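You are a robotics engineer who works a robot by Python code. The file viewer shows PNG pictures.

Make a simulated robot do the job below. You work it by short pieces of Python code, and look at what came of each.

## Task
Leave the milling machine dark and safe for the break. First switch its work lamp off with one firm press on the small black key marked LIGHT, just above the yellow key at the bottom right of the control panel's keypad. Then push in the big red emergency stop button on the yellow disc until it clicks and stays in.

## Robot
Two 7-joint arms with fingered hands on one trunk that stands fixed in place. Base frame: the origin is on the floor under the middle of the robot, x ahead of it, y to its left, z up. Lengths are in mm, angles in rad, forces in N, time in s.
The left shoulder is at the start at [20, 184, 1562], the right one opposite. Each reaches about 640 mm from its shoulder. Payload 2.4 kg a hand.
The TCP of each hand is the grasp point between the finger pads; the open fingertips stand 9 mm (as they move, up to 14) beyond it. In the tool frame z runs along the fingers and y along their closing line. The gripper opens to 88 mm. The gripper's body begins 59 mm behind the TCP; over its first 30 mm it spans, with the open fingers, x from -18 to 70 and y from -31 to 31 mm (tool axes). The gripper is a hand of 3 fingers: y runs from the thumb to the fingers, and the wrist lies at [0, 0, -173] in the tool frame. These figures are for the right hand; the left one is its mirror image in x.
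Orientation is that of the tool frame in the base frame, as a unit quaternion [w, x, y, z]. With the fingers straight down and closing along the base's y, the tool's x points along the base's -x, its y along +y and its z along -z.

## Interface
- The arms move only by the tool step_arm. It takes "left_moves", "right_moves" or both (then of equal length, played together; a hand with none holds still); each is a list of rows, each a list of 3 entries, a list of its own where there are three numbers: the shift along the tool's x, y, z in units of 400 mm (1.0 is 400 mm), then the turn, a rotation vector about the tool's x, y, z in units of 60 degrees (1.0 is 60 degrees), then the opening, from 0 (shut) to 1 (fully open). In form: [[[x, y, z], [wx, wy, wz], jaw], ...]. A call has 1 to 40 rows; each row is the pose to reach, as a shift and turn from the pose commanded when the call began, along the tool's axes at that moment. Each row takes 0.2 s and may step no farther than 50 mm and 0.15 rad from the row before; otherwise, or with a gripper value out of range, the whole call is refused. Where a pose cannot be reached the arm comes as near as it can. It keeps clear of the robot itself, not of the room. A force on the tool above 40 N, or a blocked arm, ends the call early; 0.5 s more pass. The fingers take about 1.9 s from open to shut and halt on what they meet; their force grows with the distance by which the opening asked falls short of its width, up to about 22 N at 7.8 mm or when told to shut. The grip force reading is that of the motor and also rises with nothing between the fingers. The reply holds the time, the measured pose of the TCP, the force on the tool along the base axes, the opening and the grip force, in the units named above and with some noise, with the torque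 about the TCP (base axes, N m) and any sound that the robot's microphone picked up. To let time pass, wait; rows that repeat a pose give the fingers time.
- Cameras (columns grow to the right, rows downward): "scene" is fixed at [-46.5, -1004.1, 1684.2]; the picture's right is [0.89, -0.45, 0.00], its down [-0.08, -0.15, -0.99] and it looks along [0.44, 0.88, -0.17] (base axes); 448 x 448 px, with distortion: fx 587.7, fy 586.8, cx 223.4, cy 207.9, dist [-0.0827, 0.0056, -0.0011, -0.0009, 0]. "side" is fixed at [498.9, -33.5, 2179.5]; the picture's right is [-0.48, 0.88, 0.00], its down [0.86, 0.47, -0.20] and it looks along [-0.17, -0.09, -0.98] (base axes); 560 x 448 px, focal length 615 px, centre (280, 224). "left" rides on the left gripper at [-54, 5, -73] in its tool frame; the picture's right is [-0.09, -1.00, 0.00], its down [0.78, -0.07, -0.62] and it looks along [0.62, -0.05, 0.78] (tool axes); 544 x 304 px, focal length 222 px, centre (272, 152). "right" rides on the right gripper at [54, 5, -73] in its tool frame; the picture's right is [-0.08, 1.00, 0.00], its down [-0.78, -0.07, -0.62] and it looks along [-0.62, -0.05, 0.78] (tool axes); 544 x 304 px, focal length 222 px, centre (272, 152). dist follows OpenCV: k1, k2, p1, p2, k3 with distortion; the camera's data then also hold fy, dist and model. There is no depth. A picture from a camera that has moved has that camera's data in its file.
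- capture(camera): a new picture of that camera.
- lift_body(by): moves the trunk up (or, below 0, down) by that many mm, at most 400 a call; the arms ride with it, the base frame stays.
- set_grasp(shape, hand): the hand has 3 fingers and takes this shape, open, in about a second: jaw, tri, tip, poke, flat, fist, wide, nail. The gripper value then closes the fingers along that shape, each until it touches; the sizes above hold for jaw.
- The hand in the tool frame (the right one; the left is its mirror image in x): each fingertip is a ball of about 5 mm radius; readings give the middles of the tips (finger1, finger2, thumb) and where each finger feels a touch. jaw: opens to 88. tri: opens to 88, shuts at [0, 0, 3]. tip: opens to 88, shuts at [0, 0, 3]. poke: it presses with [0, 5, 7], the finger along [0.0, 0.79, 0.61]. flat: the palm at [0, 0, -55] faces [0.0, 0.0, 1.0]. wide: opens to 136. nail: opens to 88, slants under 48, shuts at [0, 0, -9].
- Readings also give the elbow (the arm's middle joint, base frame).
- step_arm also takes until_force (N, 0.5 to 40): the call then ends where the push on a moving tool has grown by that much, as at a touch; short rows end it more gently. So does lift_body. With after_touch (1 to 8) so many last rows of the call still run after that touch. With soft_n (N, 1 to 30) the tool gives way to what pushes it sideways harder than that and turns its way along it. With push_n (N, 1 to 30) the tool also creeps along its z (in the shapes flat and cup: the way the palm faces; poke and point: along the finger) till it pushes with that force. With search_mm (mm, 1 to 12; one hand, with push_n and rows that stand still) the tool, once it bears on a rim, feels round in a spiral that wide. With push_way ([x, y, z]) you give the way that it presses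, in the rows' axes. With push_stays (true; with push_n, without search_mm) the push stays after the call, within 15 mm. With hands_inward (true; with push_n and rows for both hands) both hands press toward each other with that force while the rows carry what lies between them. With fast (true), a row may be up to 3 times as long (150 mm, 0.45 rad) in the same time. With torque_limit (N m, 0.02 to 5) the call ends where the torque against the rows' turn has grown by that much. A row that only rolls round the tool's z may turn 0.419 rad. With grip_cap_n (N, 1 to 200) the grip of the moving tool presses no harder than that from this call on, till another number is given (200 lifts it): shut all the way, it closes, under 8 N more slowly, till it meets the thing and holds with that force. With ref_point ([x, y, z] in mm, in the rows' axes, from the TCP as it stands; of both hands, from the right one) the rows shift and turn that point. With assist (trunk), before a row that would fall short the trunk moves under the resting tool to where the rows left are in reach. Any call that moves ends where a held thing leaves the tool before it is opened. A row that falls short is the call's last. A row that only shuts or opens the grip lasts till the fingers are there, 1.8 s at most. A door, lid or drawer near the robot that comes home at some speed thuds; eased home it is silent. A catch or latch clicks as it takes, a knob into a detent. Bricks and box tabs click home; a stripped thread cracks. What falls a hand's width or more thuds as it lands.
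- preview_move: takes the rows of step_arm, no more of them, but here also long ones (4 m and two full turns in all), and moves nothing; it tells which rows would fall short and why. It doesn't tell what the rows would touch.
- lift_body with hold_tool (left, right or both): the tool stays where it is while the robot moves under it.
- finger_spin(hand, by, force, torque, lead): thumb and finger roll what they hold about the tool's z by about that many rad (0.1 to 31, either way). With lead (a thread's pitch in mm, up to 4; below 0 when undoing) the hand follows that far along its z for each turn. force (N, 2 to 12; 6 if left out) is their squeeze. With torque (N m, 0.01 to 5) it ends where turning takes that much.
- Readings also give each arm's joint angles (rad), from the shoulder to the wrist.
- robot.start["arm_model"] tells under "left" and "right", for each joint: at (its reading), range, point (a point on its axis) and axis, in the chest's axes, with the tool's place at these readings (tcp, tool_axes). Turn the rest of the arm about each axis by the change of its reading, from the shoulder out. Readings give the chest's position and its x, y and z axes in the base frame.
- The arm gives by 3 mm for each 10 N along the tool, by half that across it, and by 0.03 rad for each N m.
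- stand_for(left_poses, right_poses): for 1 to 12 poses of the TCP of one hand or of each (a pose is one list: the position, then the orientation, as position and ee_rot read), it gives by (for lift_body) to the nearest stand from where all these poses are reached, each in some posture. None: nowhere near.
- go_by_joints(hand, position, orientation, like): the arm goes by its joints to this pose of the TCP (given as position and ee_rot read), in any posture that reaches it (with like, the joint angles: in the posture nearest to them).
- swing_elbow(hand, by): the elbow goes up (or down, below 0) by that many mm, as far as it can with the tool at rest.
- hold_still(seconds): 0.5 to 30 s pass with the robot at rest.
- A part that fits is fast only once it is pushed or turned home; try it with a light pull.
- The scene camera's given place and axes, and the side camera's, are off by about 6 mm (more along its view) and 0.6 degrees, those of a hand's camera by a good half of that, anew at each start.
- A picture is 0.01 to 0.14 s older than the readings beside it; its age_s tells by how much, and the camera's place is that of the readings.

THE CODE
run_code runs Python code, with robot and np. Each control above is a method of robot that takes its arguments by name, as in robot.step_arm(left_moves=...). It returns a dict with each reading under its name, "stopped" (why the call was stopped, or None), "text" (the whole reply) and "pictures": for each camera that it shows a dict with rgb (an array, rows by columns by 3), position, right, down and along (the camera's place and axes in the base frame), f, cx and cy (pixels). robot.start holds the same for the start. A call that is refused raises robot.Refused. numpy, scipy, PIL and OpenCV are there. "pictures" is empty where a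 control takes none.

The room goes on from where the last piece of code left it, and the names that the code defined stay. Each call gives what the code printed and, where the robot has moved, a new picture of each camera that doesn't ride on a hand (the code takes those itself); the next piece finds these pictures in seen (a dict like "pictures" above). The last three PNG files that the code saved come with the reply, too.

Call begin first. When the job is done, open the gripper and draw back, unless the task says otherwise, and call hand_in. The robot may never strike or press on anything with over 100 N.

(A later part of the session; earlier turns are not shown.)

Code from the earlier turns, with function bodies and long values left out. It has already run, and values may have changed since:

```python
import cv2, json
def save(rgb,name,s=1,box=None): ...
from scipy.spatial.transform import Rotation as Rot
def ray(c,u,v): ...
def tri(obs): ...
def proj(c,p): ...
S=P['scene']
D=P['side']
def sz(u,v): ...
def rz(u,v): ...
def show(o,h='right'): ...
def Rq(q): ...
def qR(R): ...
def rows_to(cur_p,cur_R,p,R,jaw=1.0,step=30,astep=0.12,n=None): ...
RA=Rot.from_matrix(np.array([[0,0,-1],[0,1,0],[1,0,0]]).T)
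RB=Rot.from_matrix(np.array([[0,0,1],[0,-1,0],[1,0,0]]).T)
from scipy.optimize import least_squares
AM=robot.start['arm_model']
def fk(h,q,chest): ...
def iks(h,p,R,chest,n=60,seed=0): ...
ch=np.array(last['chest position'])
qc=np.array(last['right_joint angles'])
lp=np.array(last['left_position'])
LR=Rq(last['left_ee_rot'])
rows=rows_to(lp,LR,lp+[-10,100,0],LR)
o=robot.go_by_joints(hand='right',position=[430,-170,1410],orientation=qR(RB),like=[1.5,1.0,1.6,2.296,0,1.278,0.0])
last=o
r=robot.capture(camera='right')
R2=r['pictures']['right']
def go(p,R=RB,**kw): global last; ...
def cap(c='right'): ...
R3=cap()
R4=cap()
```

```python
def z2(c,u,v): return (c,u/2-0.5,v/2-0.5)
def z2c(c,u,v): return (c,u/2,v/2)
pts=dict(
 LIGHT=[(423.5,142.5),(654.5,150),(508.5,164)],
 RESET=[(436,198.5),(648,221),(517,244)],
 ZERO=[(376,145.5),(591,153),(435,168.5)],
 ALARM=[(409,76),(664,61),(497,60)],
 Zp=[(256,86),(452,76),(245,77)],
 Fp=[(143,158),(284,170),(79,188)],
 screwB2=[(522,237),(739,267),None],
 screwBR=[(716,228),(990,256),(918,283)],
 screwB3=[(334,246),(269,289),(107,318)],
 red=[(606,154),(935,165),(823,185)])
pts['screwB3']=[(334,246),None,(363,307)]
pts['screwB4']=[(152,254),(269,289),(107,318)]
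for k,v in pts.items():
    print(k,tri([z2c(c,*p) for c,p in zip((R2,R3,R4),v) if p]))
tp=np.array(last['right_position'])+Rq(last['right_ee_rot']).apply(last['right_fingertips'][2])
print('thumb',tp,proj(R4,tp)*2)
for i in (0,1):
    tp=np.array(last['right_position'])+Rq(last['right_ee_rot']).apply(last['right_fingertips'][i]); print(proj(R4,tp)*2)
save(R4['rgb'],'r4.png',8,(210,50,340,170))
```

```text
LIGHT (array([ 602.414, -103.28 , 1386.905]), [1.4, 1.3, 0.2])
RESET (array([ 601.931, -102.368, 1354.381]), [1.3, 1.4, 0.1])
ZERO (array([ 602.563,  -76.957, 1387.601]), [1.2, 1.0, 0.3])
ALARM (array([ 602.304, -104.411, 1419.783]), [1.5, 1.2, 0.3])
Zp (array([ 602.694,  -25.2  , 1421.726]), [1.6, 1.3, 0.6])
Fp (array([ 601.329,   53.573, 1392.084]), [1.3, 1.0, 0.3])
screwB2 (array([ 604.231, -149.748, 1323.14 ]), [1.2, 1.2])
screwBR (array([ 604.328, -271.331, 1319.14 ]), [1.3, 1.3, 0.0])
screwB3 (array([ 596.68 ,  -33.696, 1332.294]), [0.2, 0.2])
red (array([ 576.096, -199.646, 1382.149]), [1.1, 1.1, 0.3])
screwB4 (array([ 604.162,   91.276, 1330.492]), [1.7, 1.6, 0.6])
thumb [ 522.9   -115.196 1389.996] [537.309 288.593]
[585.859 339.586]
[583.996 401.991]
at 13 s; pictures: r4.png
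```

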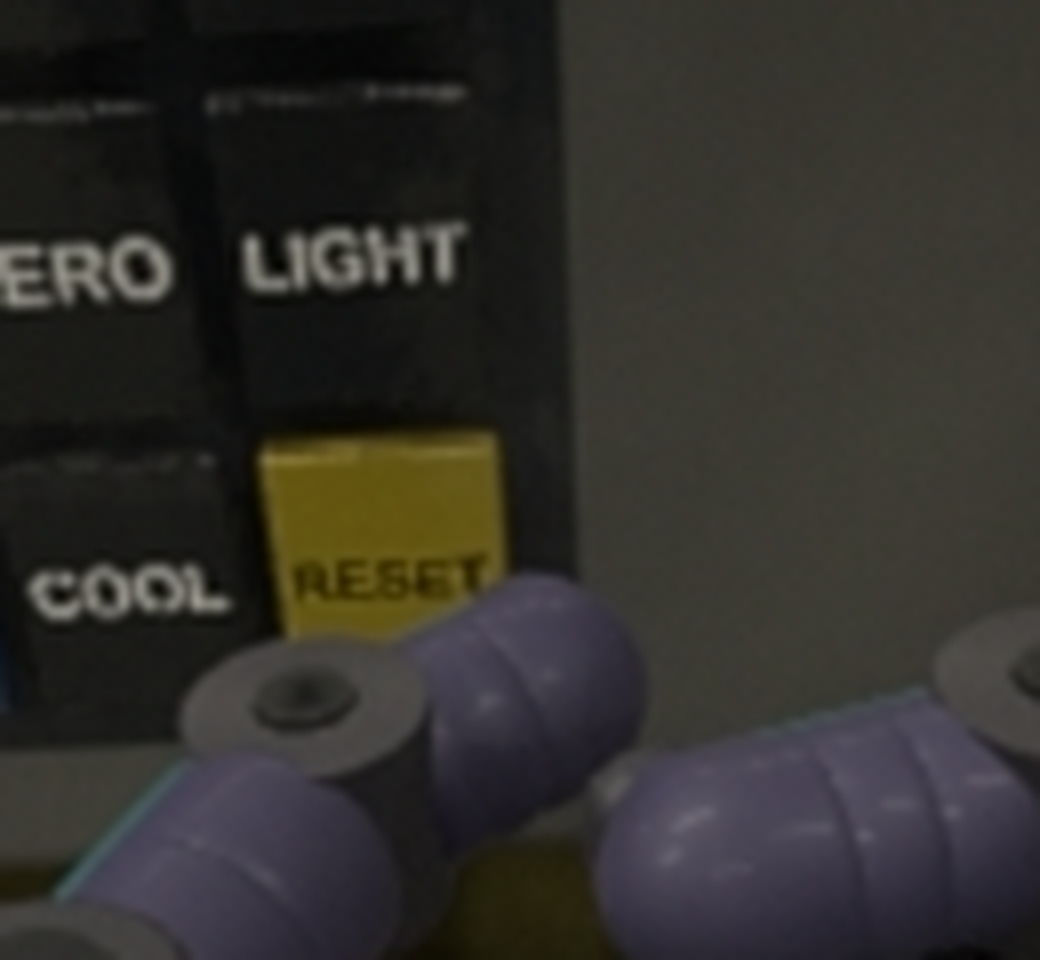

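```python
ch=np.array(last['chest position']); ql=np.array(last['left_joint angles'])
a=np.radians(20)
zL=np.array([np.cos(a),0,-np.sin(a)]);xL=np.array([np.sin(a),0,np.cos(a)])
RL=Rot.from_matrix(np.array([xL,np.cross(zL,xL),zL]).T)
pL=np.array([440,330,1450.])
so=iks('left',pL,RL,ch,n=16);u=[]
for q in so:
    if all(np.abs(q-x).max()>0.3 for x in u): u.append(q)
print(ql,last['left_position'])
for q in u:
    path=np.array([fk('left',ql+(q-ql)*t,ch)[0] for t in np.linspace(0,1,20)])
    print(q,'elbow',fk('left',q,ch)[2][3].round(),'path min',path.min(0).round(),'max',path.max(0).round())
```

```text
[ 2.866  0.314  0.398  1.723 -0.407 -1.293  2.012] [308.3, 164.6, 1406.9]
[ 1.135  0.06  -2.566  1.884  0.101  1.842  1.026] elbow [ 246.  214. 1322.] path min [ 234.  166. 1214.] max [ 440.  624. 1517.]
[ 2.191  1.368  1.311  1.885 -2.048 -0.829 -0.848] elbow [  84.  415. 1440.] path min [ 309.  166. 1385.] max [ 442.  330. 1450.]
[1.908 1.373 1.634 1.884 1.078 0.883 2.256] elbow [  89.  415. 1428.] path min [ 309.   31. 1403.] max [ 469.  330. 1540.]
[ 1.786  1.37   1.774  1.885 -2.071 -0.906 -0.902] elbow [  91.  415. 1423.] path min [ 309.  149. 1371.] max [ 445.  330. 1450.]
[ 2.697 -0.069 -0.705  1.884 -1.1    0.801 -0.482] elbow [ 142.  186. 1611.] path min [ 309.  166. 1379.] max [ 453.  333. 1450.]
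[ 2.967  0.432 -0.285  1.884 -0.951  0.257 -1.107] elbow [  82.  292. 1609.] path min [ 309.  166. 1401.] max [ 441.  330. 1450.]
[-0.651  1.804 -2.18   1.884 -2.032 -0.761 -0.8  ] elbow [  79.  413. 1454.] path min [-223.  166. 1151.] max [ 440.  476. 1747.]
[2.291 1.361 1.197 1.884 1.098 0.809 2.308] elbow [  82.  415. 1444.] path min [ 309.   61. 1406.] max [ 464.  330. 1540.]
[2.645 1.305 0.772 1.884 1.118 0.713 2.377] elbow [  75.  412. 1465.] path min [ 309.   88. 1408.] max [ 458.  330. 1539.]
at 13 s; pictures: none, as the robot has not moved
```

```python
o=robot.go_by_joints(hand='left',position=list(map(float,pL)),orientation=qR(RL),like=[2.4,1.35,1.05,1.885,-2.04,-0.78,-0.81]); show(o,'both'); last=o
L_on=cap('left'); save(L_on['rgb'],'l_on.png',2)
```

```text
stopped : None
  time : 16.4
  left_position : [440.0, 331.4, 1449.9]
  left_ee_rot : [-0.001, 0.819, 0.001, 0.574]
  left_wrist_force : [-0.5, -0.6, 0.1]
  left_wrist_torque : [-0.01, 0.01, 0.02]
  left_finger_gap : 88.1
  left_gripper_force : 0.0
  left_shape : jaw
  left_fingertips : [[-7.3, 48.5, 2.8], [8.1, 48.8, 3.3], [-0.3, -50.0, 2.6]]
  left_joint angles : [2.447, 1.344, 1.007, 1.878, -2.037, -0.764, -0.812]
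  left_elbow : [83.7, 412.7, 1453.9]
  right_position : [520.3, -115.5, 1389.5]
  right_ee_rot : [-0.002, 0.708, -0.001, 0.706]
  right_wrist_force : [-0.1, 0.1, -1.2]
  right_wrist_torque : [0.0, 0.05, -0.01]
  right_finger_gap : 0.0
  right_gripper_force : 0.1
  right_shape : poke
  right_fingertips : [[7.6, 8.3, -21.3], [-8.1, 7.6, -20.5], [0.0, -0.2, 3.0]]
  right_joint angles : [1.59, 0.63, 1.491, 1.756, -0.03, 1.124, 0.08]
  right_elbow : [230.2, -302.6, 1406.4]
  trunk travel left (down, up) : [-617.0, 213.0]
  chest position : [0.2, 0.7, 1404.2]
at 16 s; pictures: scene, side, l_on.png
```

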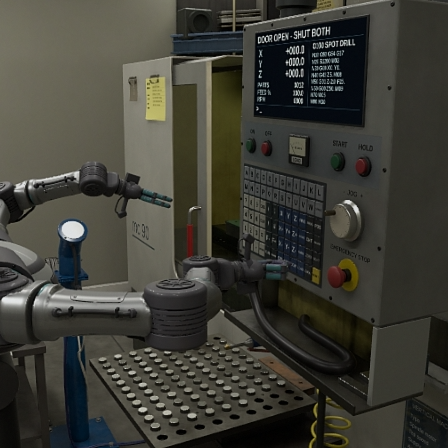

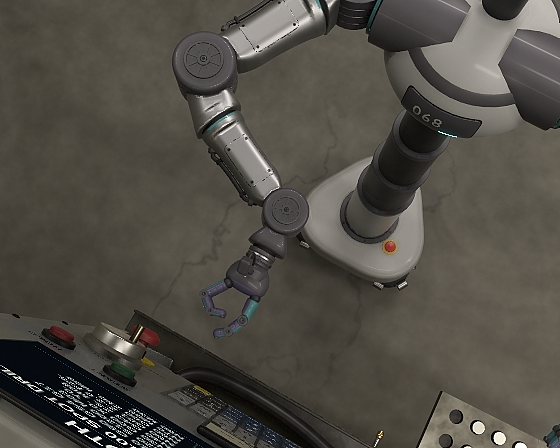

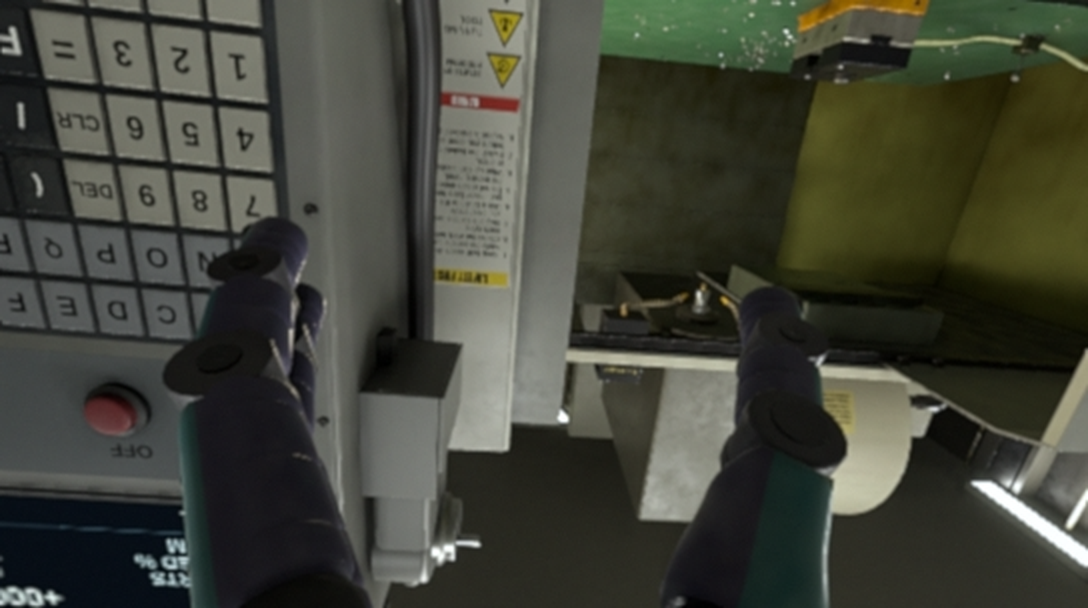

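```python
go([560,-100,1386],hold=3); R5=cap()
go([580,-100,1386],hold=3,step=6); R6=cap()
save(R5['rgb'],'r5.png',2); 
for c in (R5,R6): print(proj(c,[602.4,-103.3,1386.9])*2)
save(R6['rgb'],'r6.png',2)
d=cap('side'); save(d['rgb'],'d.png',6,(140,300,300,440))
```

```text
None 17.4 [561.4, -100.9, 1386.7] [0.0, 0.705, 0.001, 0.709] [0.3, -1.0, -0.3] [0.0, -0.2, 3.0]
None 18.9 [579.9, -98.0, 1385.7] [-0.001, 0.705, 0.002, 0.709] [1.3, -0.2, -0.1] [0.0, -0.2, 3.0]
[559.022 200.272]
[564.948 233.748]
at 19 s; pictures: scene, side, r5.png, r6.png, d.png
```

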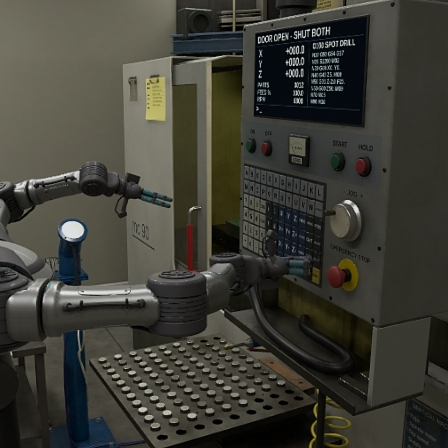

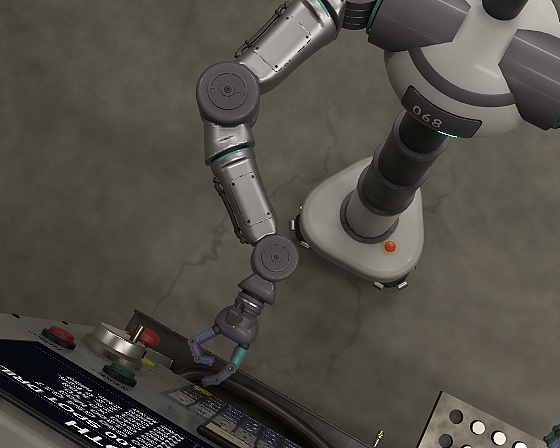

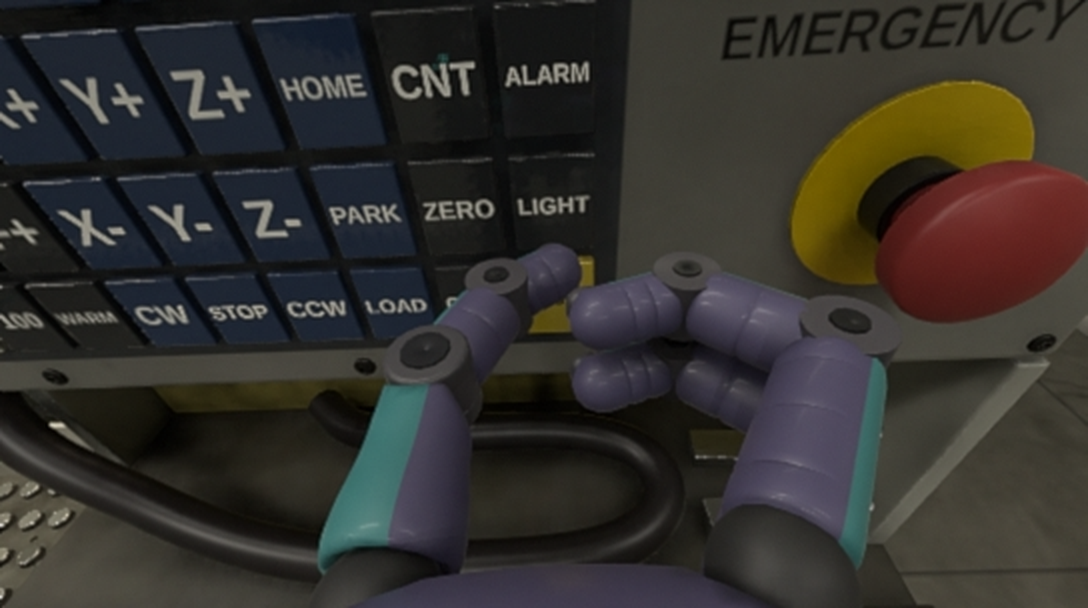

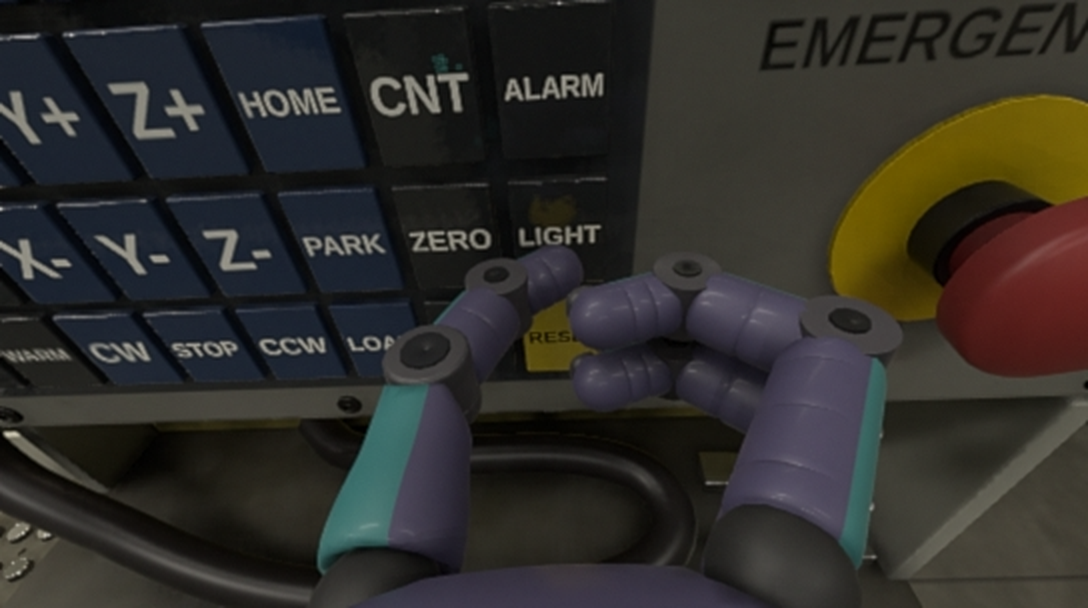

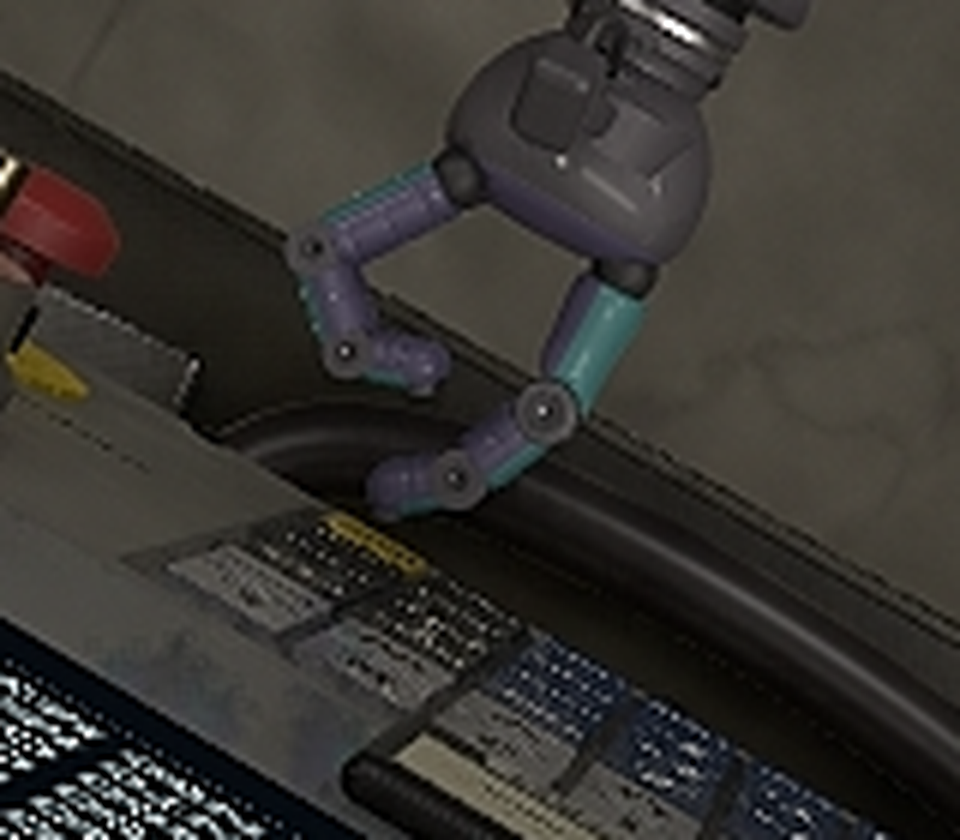

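```python
obs=[z2c(R3,654.5,150),z2c(R4,508.5,164),z2c(R5,553,205.5),z2c(R6,559,235)]
K,res=tri(obs);print(K,res)
# key on planes x=600..604 from closest view
o_,d_=ray(R6,559/2,235/2)
for x in (600,602,604,606): print(x,o_+(x-o_[0])/d_[0]*d_)
o_,d_=ray(R6,556/2,272/2)
for L in (90,93,96): print('ball',L,o_+L*d_)
print(last['right_position'])
save(R6['rgb'],'r6.png',8,(220,70,340,180))
```

```text
[ 602.128 -102.458 1386.231] [0.8, 1.2, 1.1, 0.8]
600 [ 600.    -101.873 1388.004]
602 [ 602.    -101.847 1386.882]
604 [ 604.    -101.82  1385.761]
606 [ 606.    -101.794 1384.64 ]
ball 90 [ 582.241 -100.976 1389.559]
ball 93 [ 584.729 -100.905 1387.884]
ball 96 [ 587.217 -100.834 1386.209]
[579.9, -98.0, 1385.7]
at 19 s; pictures: r6.png
```

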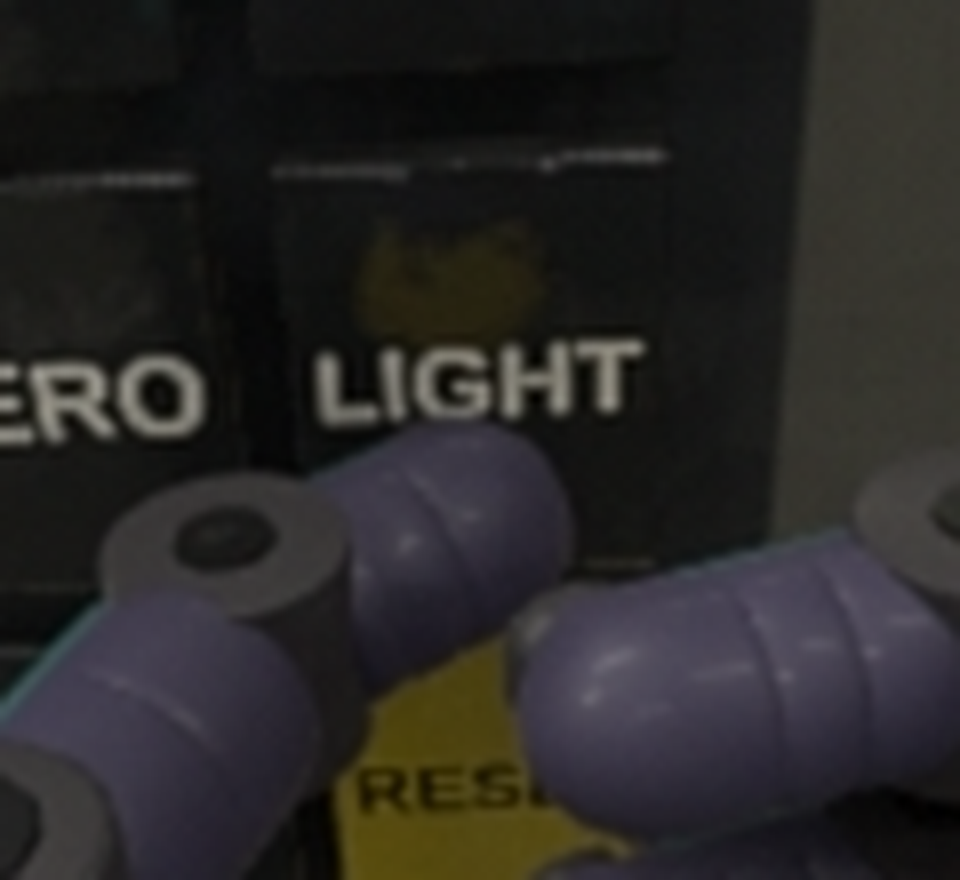

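```python
S_on=cap('scene'); L_on=cap('left')
def row(x,y,z,j=1.0): return [[x/400,y/400,z/400],[0,0,0],j]
zs=[2,4,6,7.5]+list(np.arange(8.5,21,1.0))
rows=[row(0,1.0,float(z)) for z in zs]+[row(0,1,-5),row(0,1,-15)]
o=robot.step_arm(right_moves=rows,until_force=8,after_touch=2); last=o
print(o['text'])
robot.hold_still(seconds=1.0)
S_1=cap('scene'); L_1=cap('left'); R7=cap()
save(np.vstack([L_on['rgb'],L_1['rgb']]),'l_cmp.png',1.5)
save(np.hstack([S_on['rgb'],S_1['rgb']]),'s_cmp.png',1.5)
save(R7['rgb'],'r7.png',2)
```

```text
time: 22.9
left_position: [439.7, 330.9, 1449.4]
left_ee_rot: [0.0, 0.82, 0.0, 0.573]
left_wrist_force: [-0.2, 0.0, 1.6]
left_wrist_torque: [0.02, 0.0, -0.02]
left_finger_gap: 88.1
left_gripper_force: 0.1
left_shape: jaw
left_fingertips: [[-7.3, 48.5, 2.8], [8.1, 48.8, 3.3], [-0.3, -50.0, 2.6]]
left_joint angles: [2.449, 1.346, 1.005, 1.883, -2.039, -0.768, -0.805]
left_elbow: [80.3, 413.2, 1452.0]
right_position: [556.9, -100.7, 1385.1]
right_ee_rot: [0.0, 0.705, 0.002, 0.709]
right_wrist_force: [0.4, 0.4, 0.4]
right_wrist_torque: [-0.01, 0.03, 0.0]
right_finger_gap: 0.0
right_gripper_force: 0.0
right_shape: poke
right_fingertips: [[7.6, 8.3, -21.3], [-8.1, 7.6, -20.5], [0.0, -0.2, 3.0]]
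right_joint angles: [1.59, 0.49, 1.463, 1.503, -0.044, 1.011, 0.117]
right_elbow: [244.3, -273.9, 1404.7]
right joints allow a turn about the tool's z of: [3.84, -4.712]
a touch in row 13; it went on from row 18
trunk travel left (down, up): [-618.0, 212.0]
chest position: [0.5, 1.0, 1404.2]
chest axes: [[1.0, 0.0, -0.0005], [0.0, 1.0, -0.0002], [0.0005, 0.0002, 1.0]]
heard: click
at 24 s; pictures: scene, side, l_cmp.png, s_cmp.png, r7.png
```

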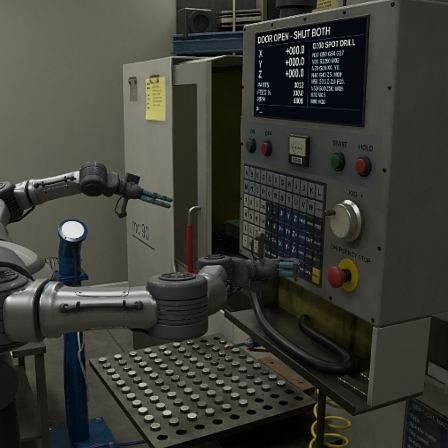

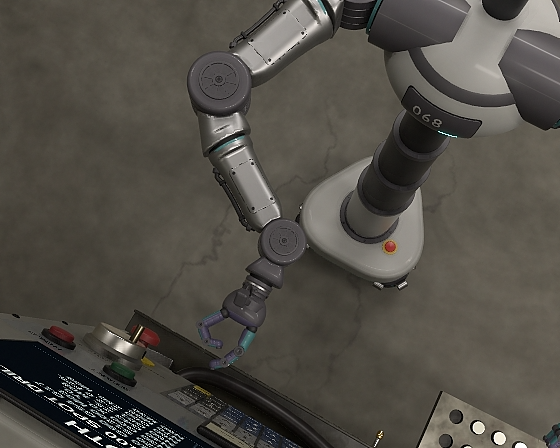

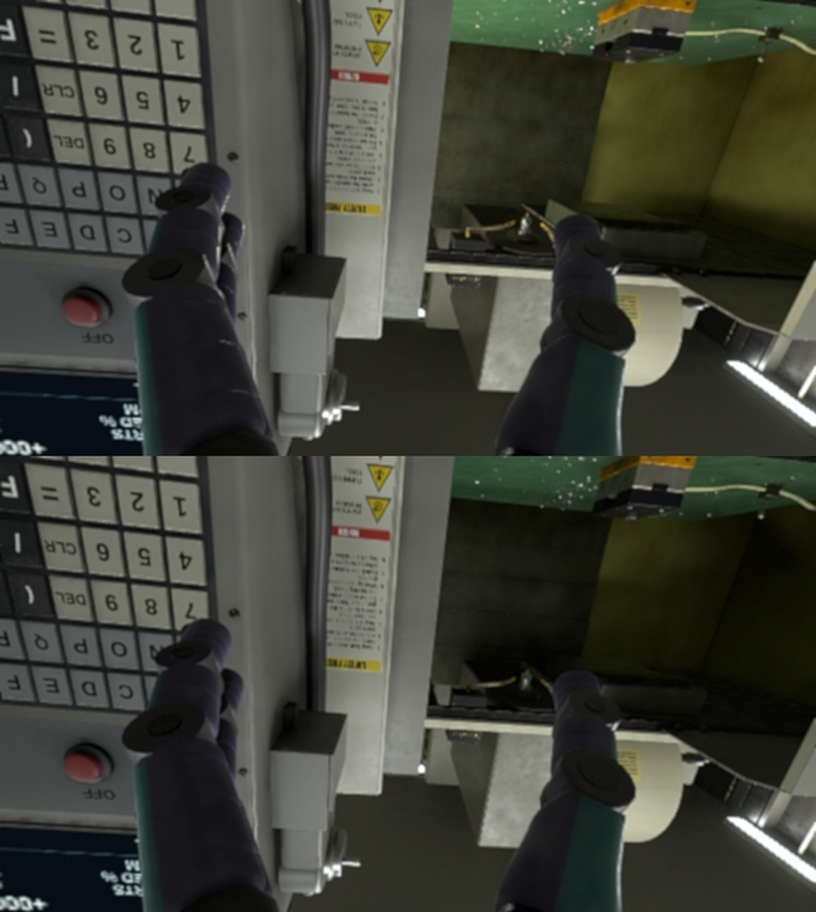

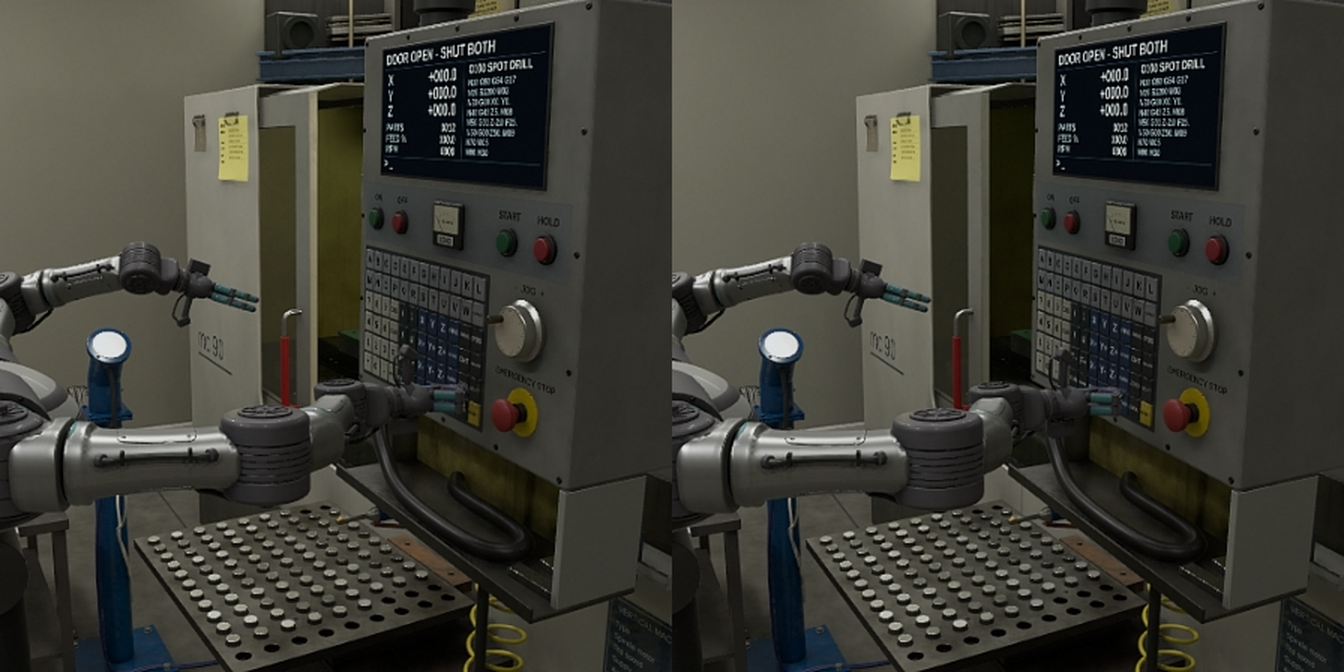

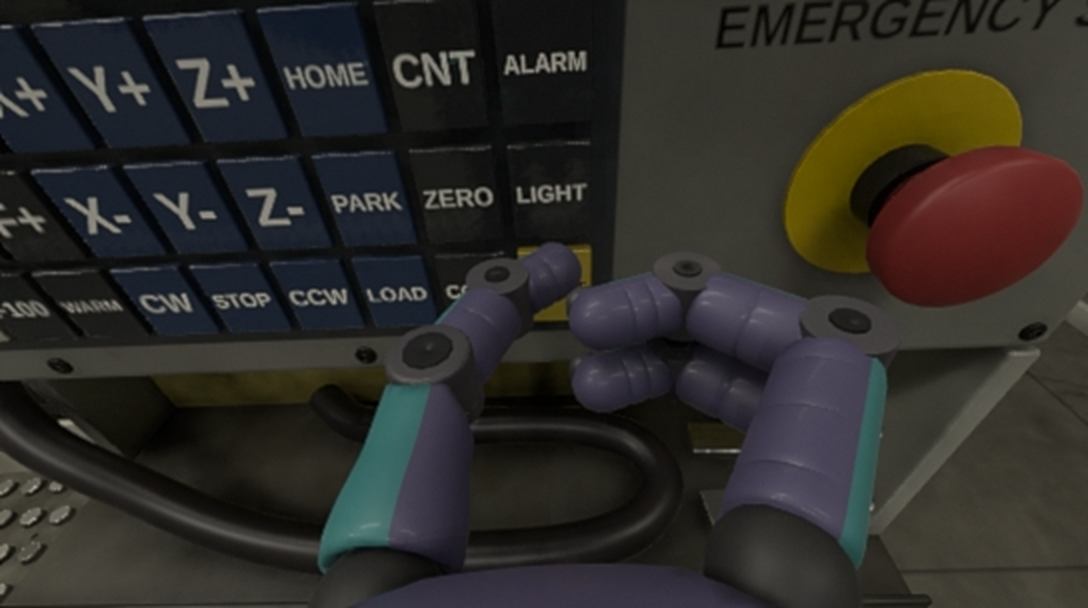

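```python
print('jog handle',tri([(S,325,213),(D,140.7,326.7)]))
go([520,-100,1385]); go([520,-195.5,1381],hold=3); R8=cap()
go([545,-195.5,1381],hold=3,step=10); R9=cap()
save(R8['rgb'],'r8.png',2); save(R9['rgb'],'r9.png',2)
d=cap('side'); save(d['rgb'],'d.png',6,(80,270,240,400))
def redc(c):
    im=c['rgb'].astype(int); m=((im[...,0]>1.7*im[...,1])&(im[...,0]>1.5*im[...,2])&(im[...,0]>45)).astype(np.uint8)
    n,lab,st,ce=cv2.connectedComponentsWithStats(m); k=1+np.argmax(st[1:,4]); return ce[k]+0.5,st[k]
ob=[]
for c in (R2,R3,R4,R8,R9):
    ce,st=redc(c); print(ce,st); ob.append((c,*ce))
print(tri(ob[:4]))
```

```text
jog handle (array([ 559.171, -180.982, 1498.86 ]), [6.7, 6.7])
None 24.7 [517.7, -98.7, 1387.2] [0.001, 0.708, -0.002, 0.707] [-1.0, 0.1, 0.6] [0.0, -0.2, 3.0]
None 26.2 [520.9, -195.5, 1380.1] [-0.001, 0.708, 0.0, 0.706] [0.3, -0.3, -0.9] [0.0, -0.2, 3.0]
None 27.5 [546.6, -195.8, 1381.2] [-0.002, 0.708, 0.001, 0.706] [-0.3, 0.7, 0.3] [0.0, -0.2, 3.0]
[302.783  77.48 ] [ 283   57   39   40 1213]
[467.42   82.128] [ 434   56   67   53 2587]
[410.875  92.02 ] [ 374   60   74   64 3528]
[274.834  85.89 ] [ 242   53   66   64 3380]
[277.562 102.263] [ 238   69   78   68 3755]
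(array([ 575.136, -198.73 , 1382.587]), [0.9, 0.9, 0.4, 0.5])
at 28 s; pictures: scene, side, r8.png, r9.png, d.png
```

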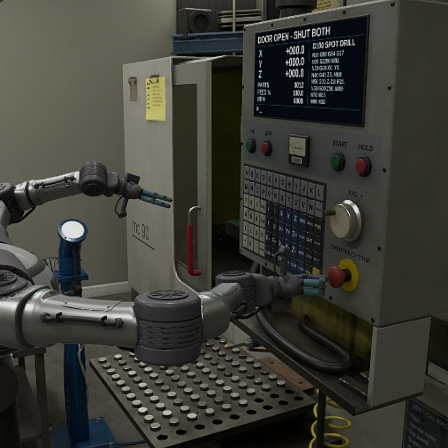

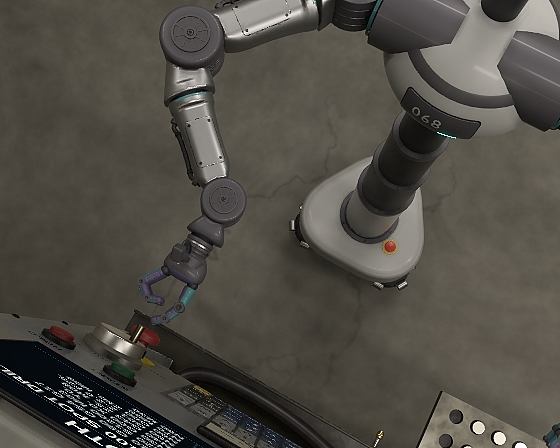

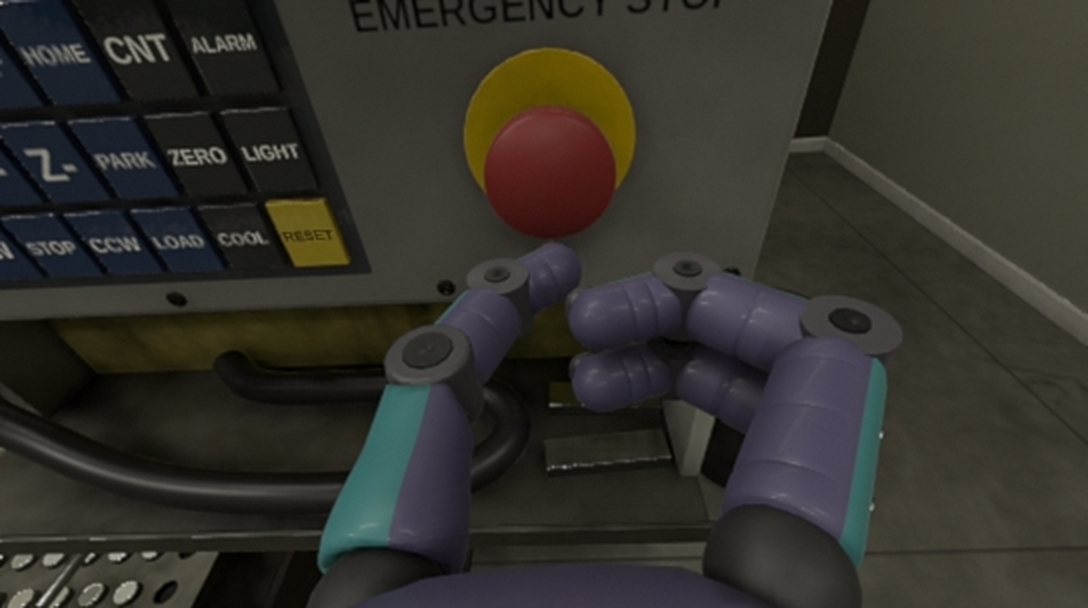

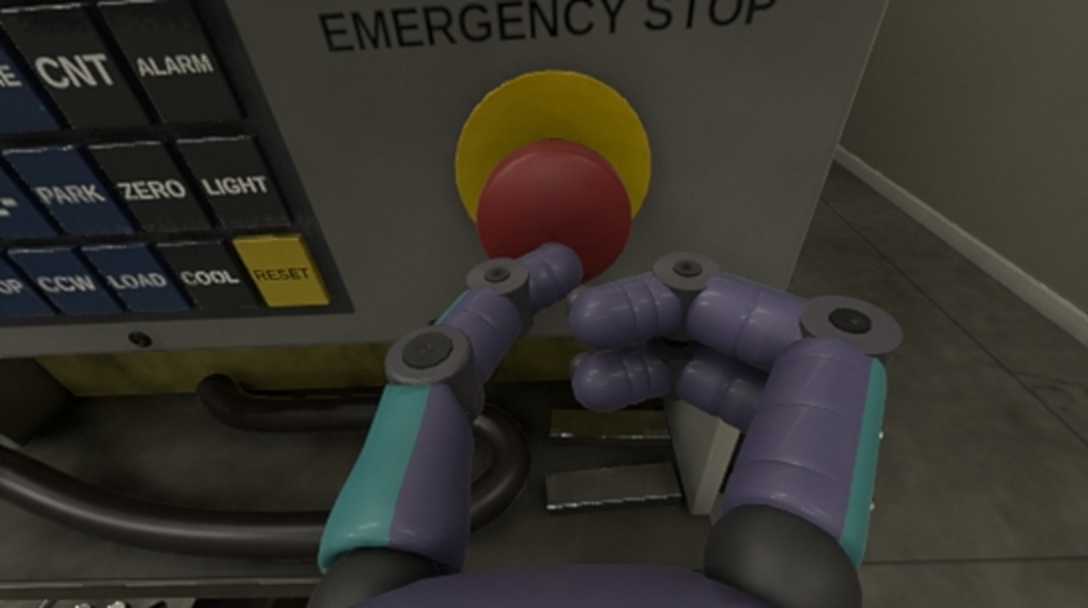

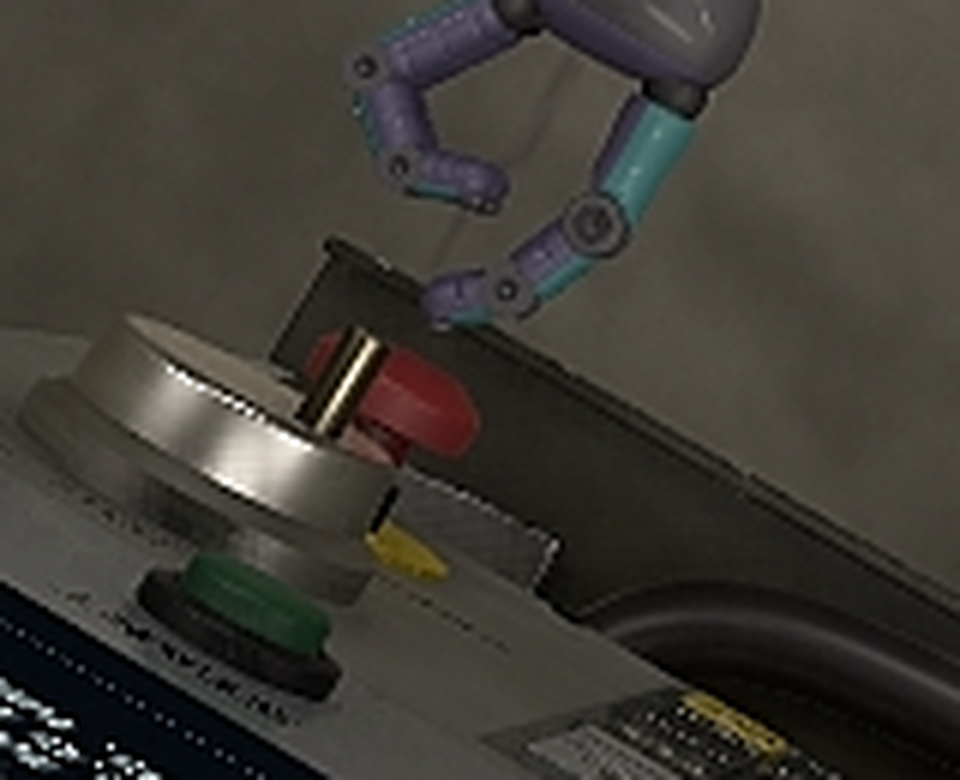

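```python
D_before=cap('side'); S_before=cap('scene')
rows=[row(0,0,float(z)) for z in [3,6,8]+list(np.arange(9,22,1.0))]
o=robot.step_arm(right_moves=rows,until_force=3); last=o
print('\n'.join(l for l in o['text'].split('\n') if not l.startswith(('left','chest','trunk'))))
rows=[row(0,0,float(z)) for z in np.arange(1,21,1.0)]
o=robot.step_arm(right_moves=rows,until_force=24); last=o
print('\n'.join(l for l in o['text'].split('\n') if not l.startswith(('left','chest','trunk'))))
save(cap()['rgb'],'r10.png',2)
d=cap('side'); save(d['rgb'],'d.png',6,(80,270,240,400))
```

```text
time: 29.0
right_position: [553.4, -196.6, 1380.9]
right_ee_rot: [-0.002, 0.708, 0.001, 0.706]
right_wrist_force: [0.0, -0.2, -0.4]
right_wrist_torque: [-0.05, 0.01, 0.03]
right_finger_gap: 0.0
right_gripper_force: 0.1
right_shape: poke
right_fingertips: [[7.6, 8.3, -21.3], [-8.1, 7.6, -20.5], [0.0, -0.2, 3.0]]
right_touch: [-, -, [0.5, 2.5, 8.9]]
right_joint angles: [1.618, 0.787, 1.428, 1.587, -0.073, 0.798, 0.154]
right_elbow: [206.1, -335.7, 1402.0]
right joints allow a turn about the tool's z of: [3.665, -5.236]
stopped in row 5 (right hand): the force on the tool changed by as much as was asked; the commanded pose now lies on the row's line, as far along as the tool got
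time: 33.5
right_position: [562.6, -192.9, 1382.7]
right_ee_rot: [-0.003, 0.707, 0.003, 0.707]
right_wrist_force: [-19.7, 3.8, -0.9]
right_wrist_torque: [-0.01, 0.05, -0.08]
right_finger_gap: 0.0
right_gripper_force: 0.0
right_shape: poke
right_fingertips: [[7.6, 8.3, -21.3], [-8.1, 7.6, -20.5], [0.1, 4.2, -0.2]]
right_touch: [-, -, [-2.1, 6.4, 7.8]]
right_joint angles: [1.618, 0.733, 1.424, 1.485, -0.07, 0.745, 0.162]
right_elbow: [216.9, -327.7, 1405.2]
right joints allow a turn about the tool's z of: [3.84, -5.236]
heard: click
at 33 s; pictures: scene, side, r10.png, d.png
```

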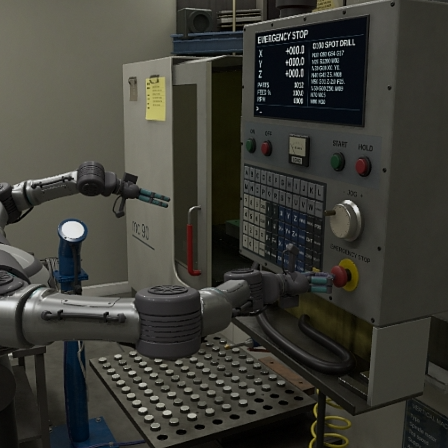

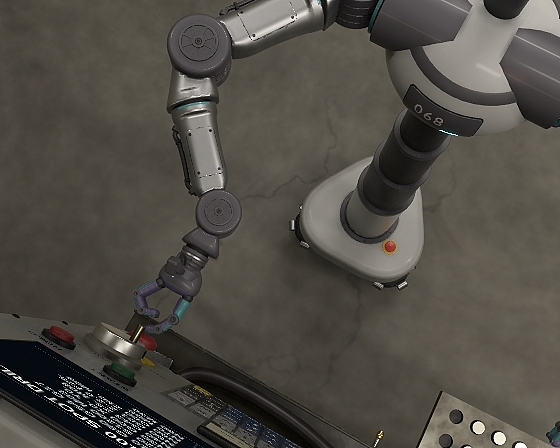

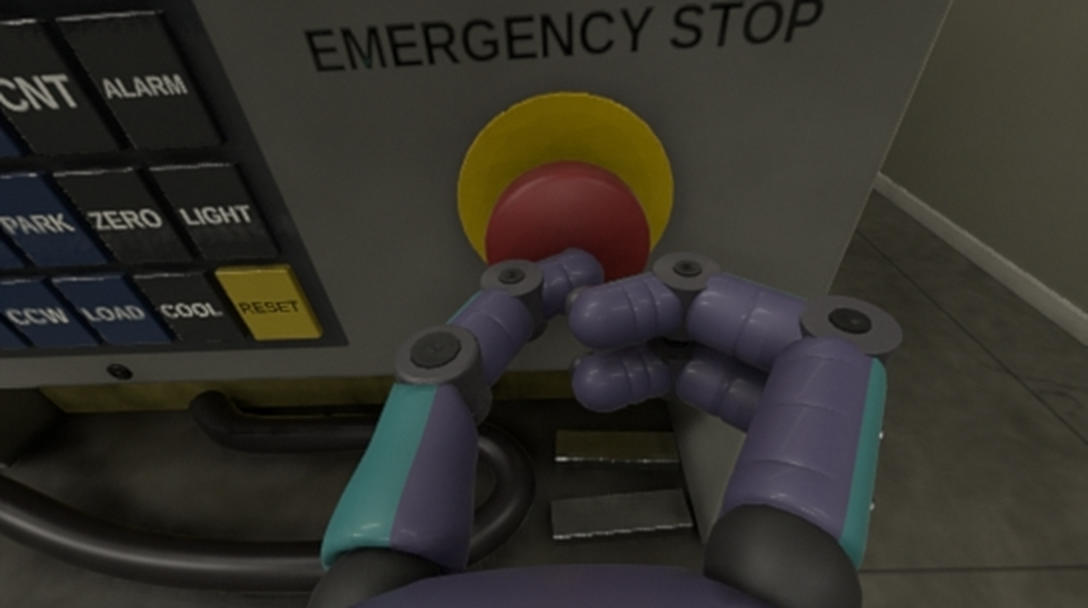

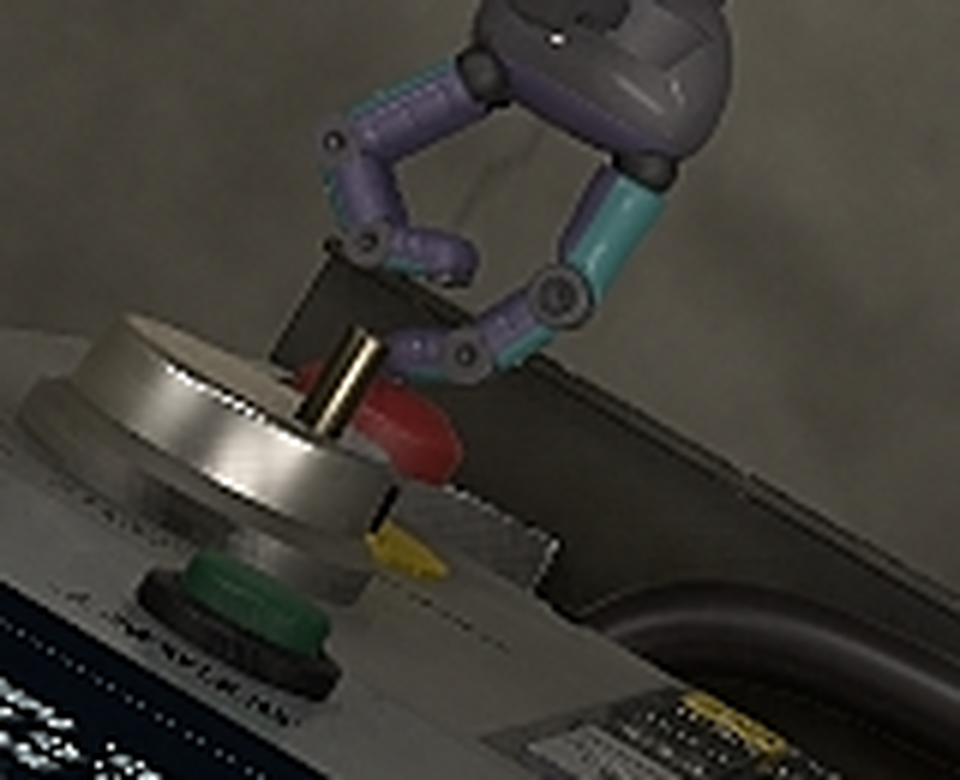

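```python
rows=[row(0,0,-float(z)) for z in [4,8,14,22,35,55,80,105,125,125]]
o=robot.step_arm(right_moves=rows); last=o
print('\n'.join(l for l in o['text'].split('\n') if not l.startswith(('left','chest','trunk'))))
o=robot.hold_still(seconds=3); last=o; print([l for l in o['text'].split('\n') if 'heard' in l])
D_a=cap('side'); S_a=cap('scene'); L_a=cap('left')
save(np.hstack([D['rgb'][300:400,90:190],D_a['rgb'][300:400,90:190]]),'d.png',6)
save(np.hstack([S['rgb'][0:310,200:400],S_a['rgb'][0:310,200:400]]),'s.png',3)
save(np.vstack([L_on['rgb'],L_a['rgb']]),'l_cmp.png',1.5)
for nm,c in (('on',S_on),('after key',S_1),('now',S_a)): print(nm,c['rgb'][80:200,216:238].mean())
```

```text
time: 35.9
right_position: [448.0, -197.7, 1381.4]
right_ee_rot: [-0.001, 0.707, 0.001, 0.707]
right_wrist_force: [0.5, -0.6, 1.0]
right_wrist_torque: [-0.01, -0.02, -0.01]
right_finger_gap: 0.0
right_gripper_force: 0.0
right_shape: poke
right_fingertips: [[7.6, 8.3, -21.3], [-8.1, 7.6, -20.5], [0.0, 0.3, 2.9]]
right_joint angles: [1.67, 1.077, 1.375, 2.199, -0.08, 1.117, 0.129]
right_elbow: [154.1, -382.5, 1410.6]
right joints allow a turn about the tool's z of: [3.491, -5.061]
[]
on 43.98232323232323
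after key 15.258838383838384
now 15.291540404040404
at 39 s; pictures: scene, side, d.png, s.png, l_cmp.png
```

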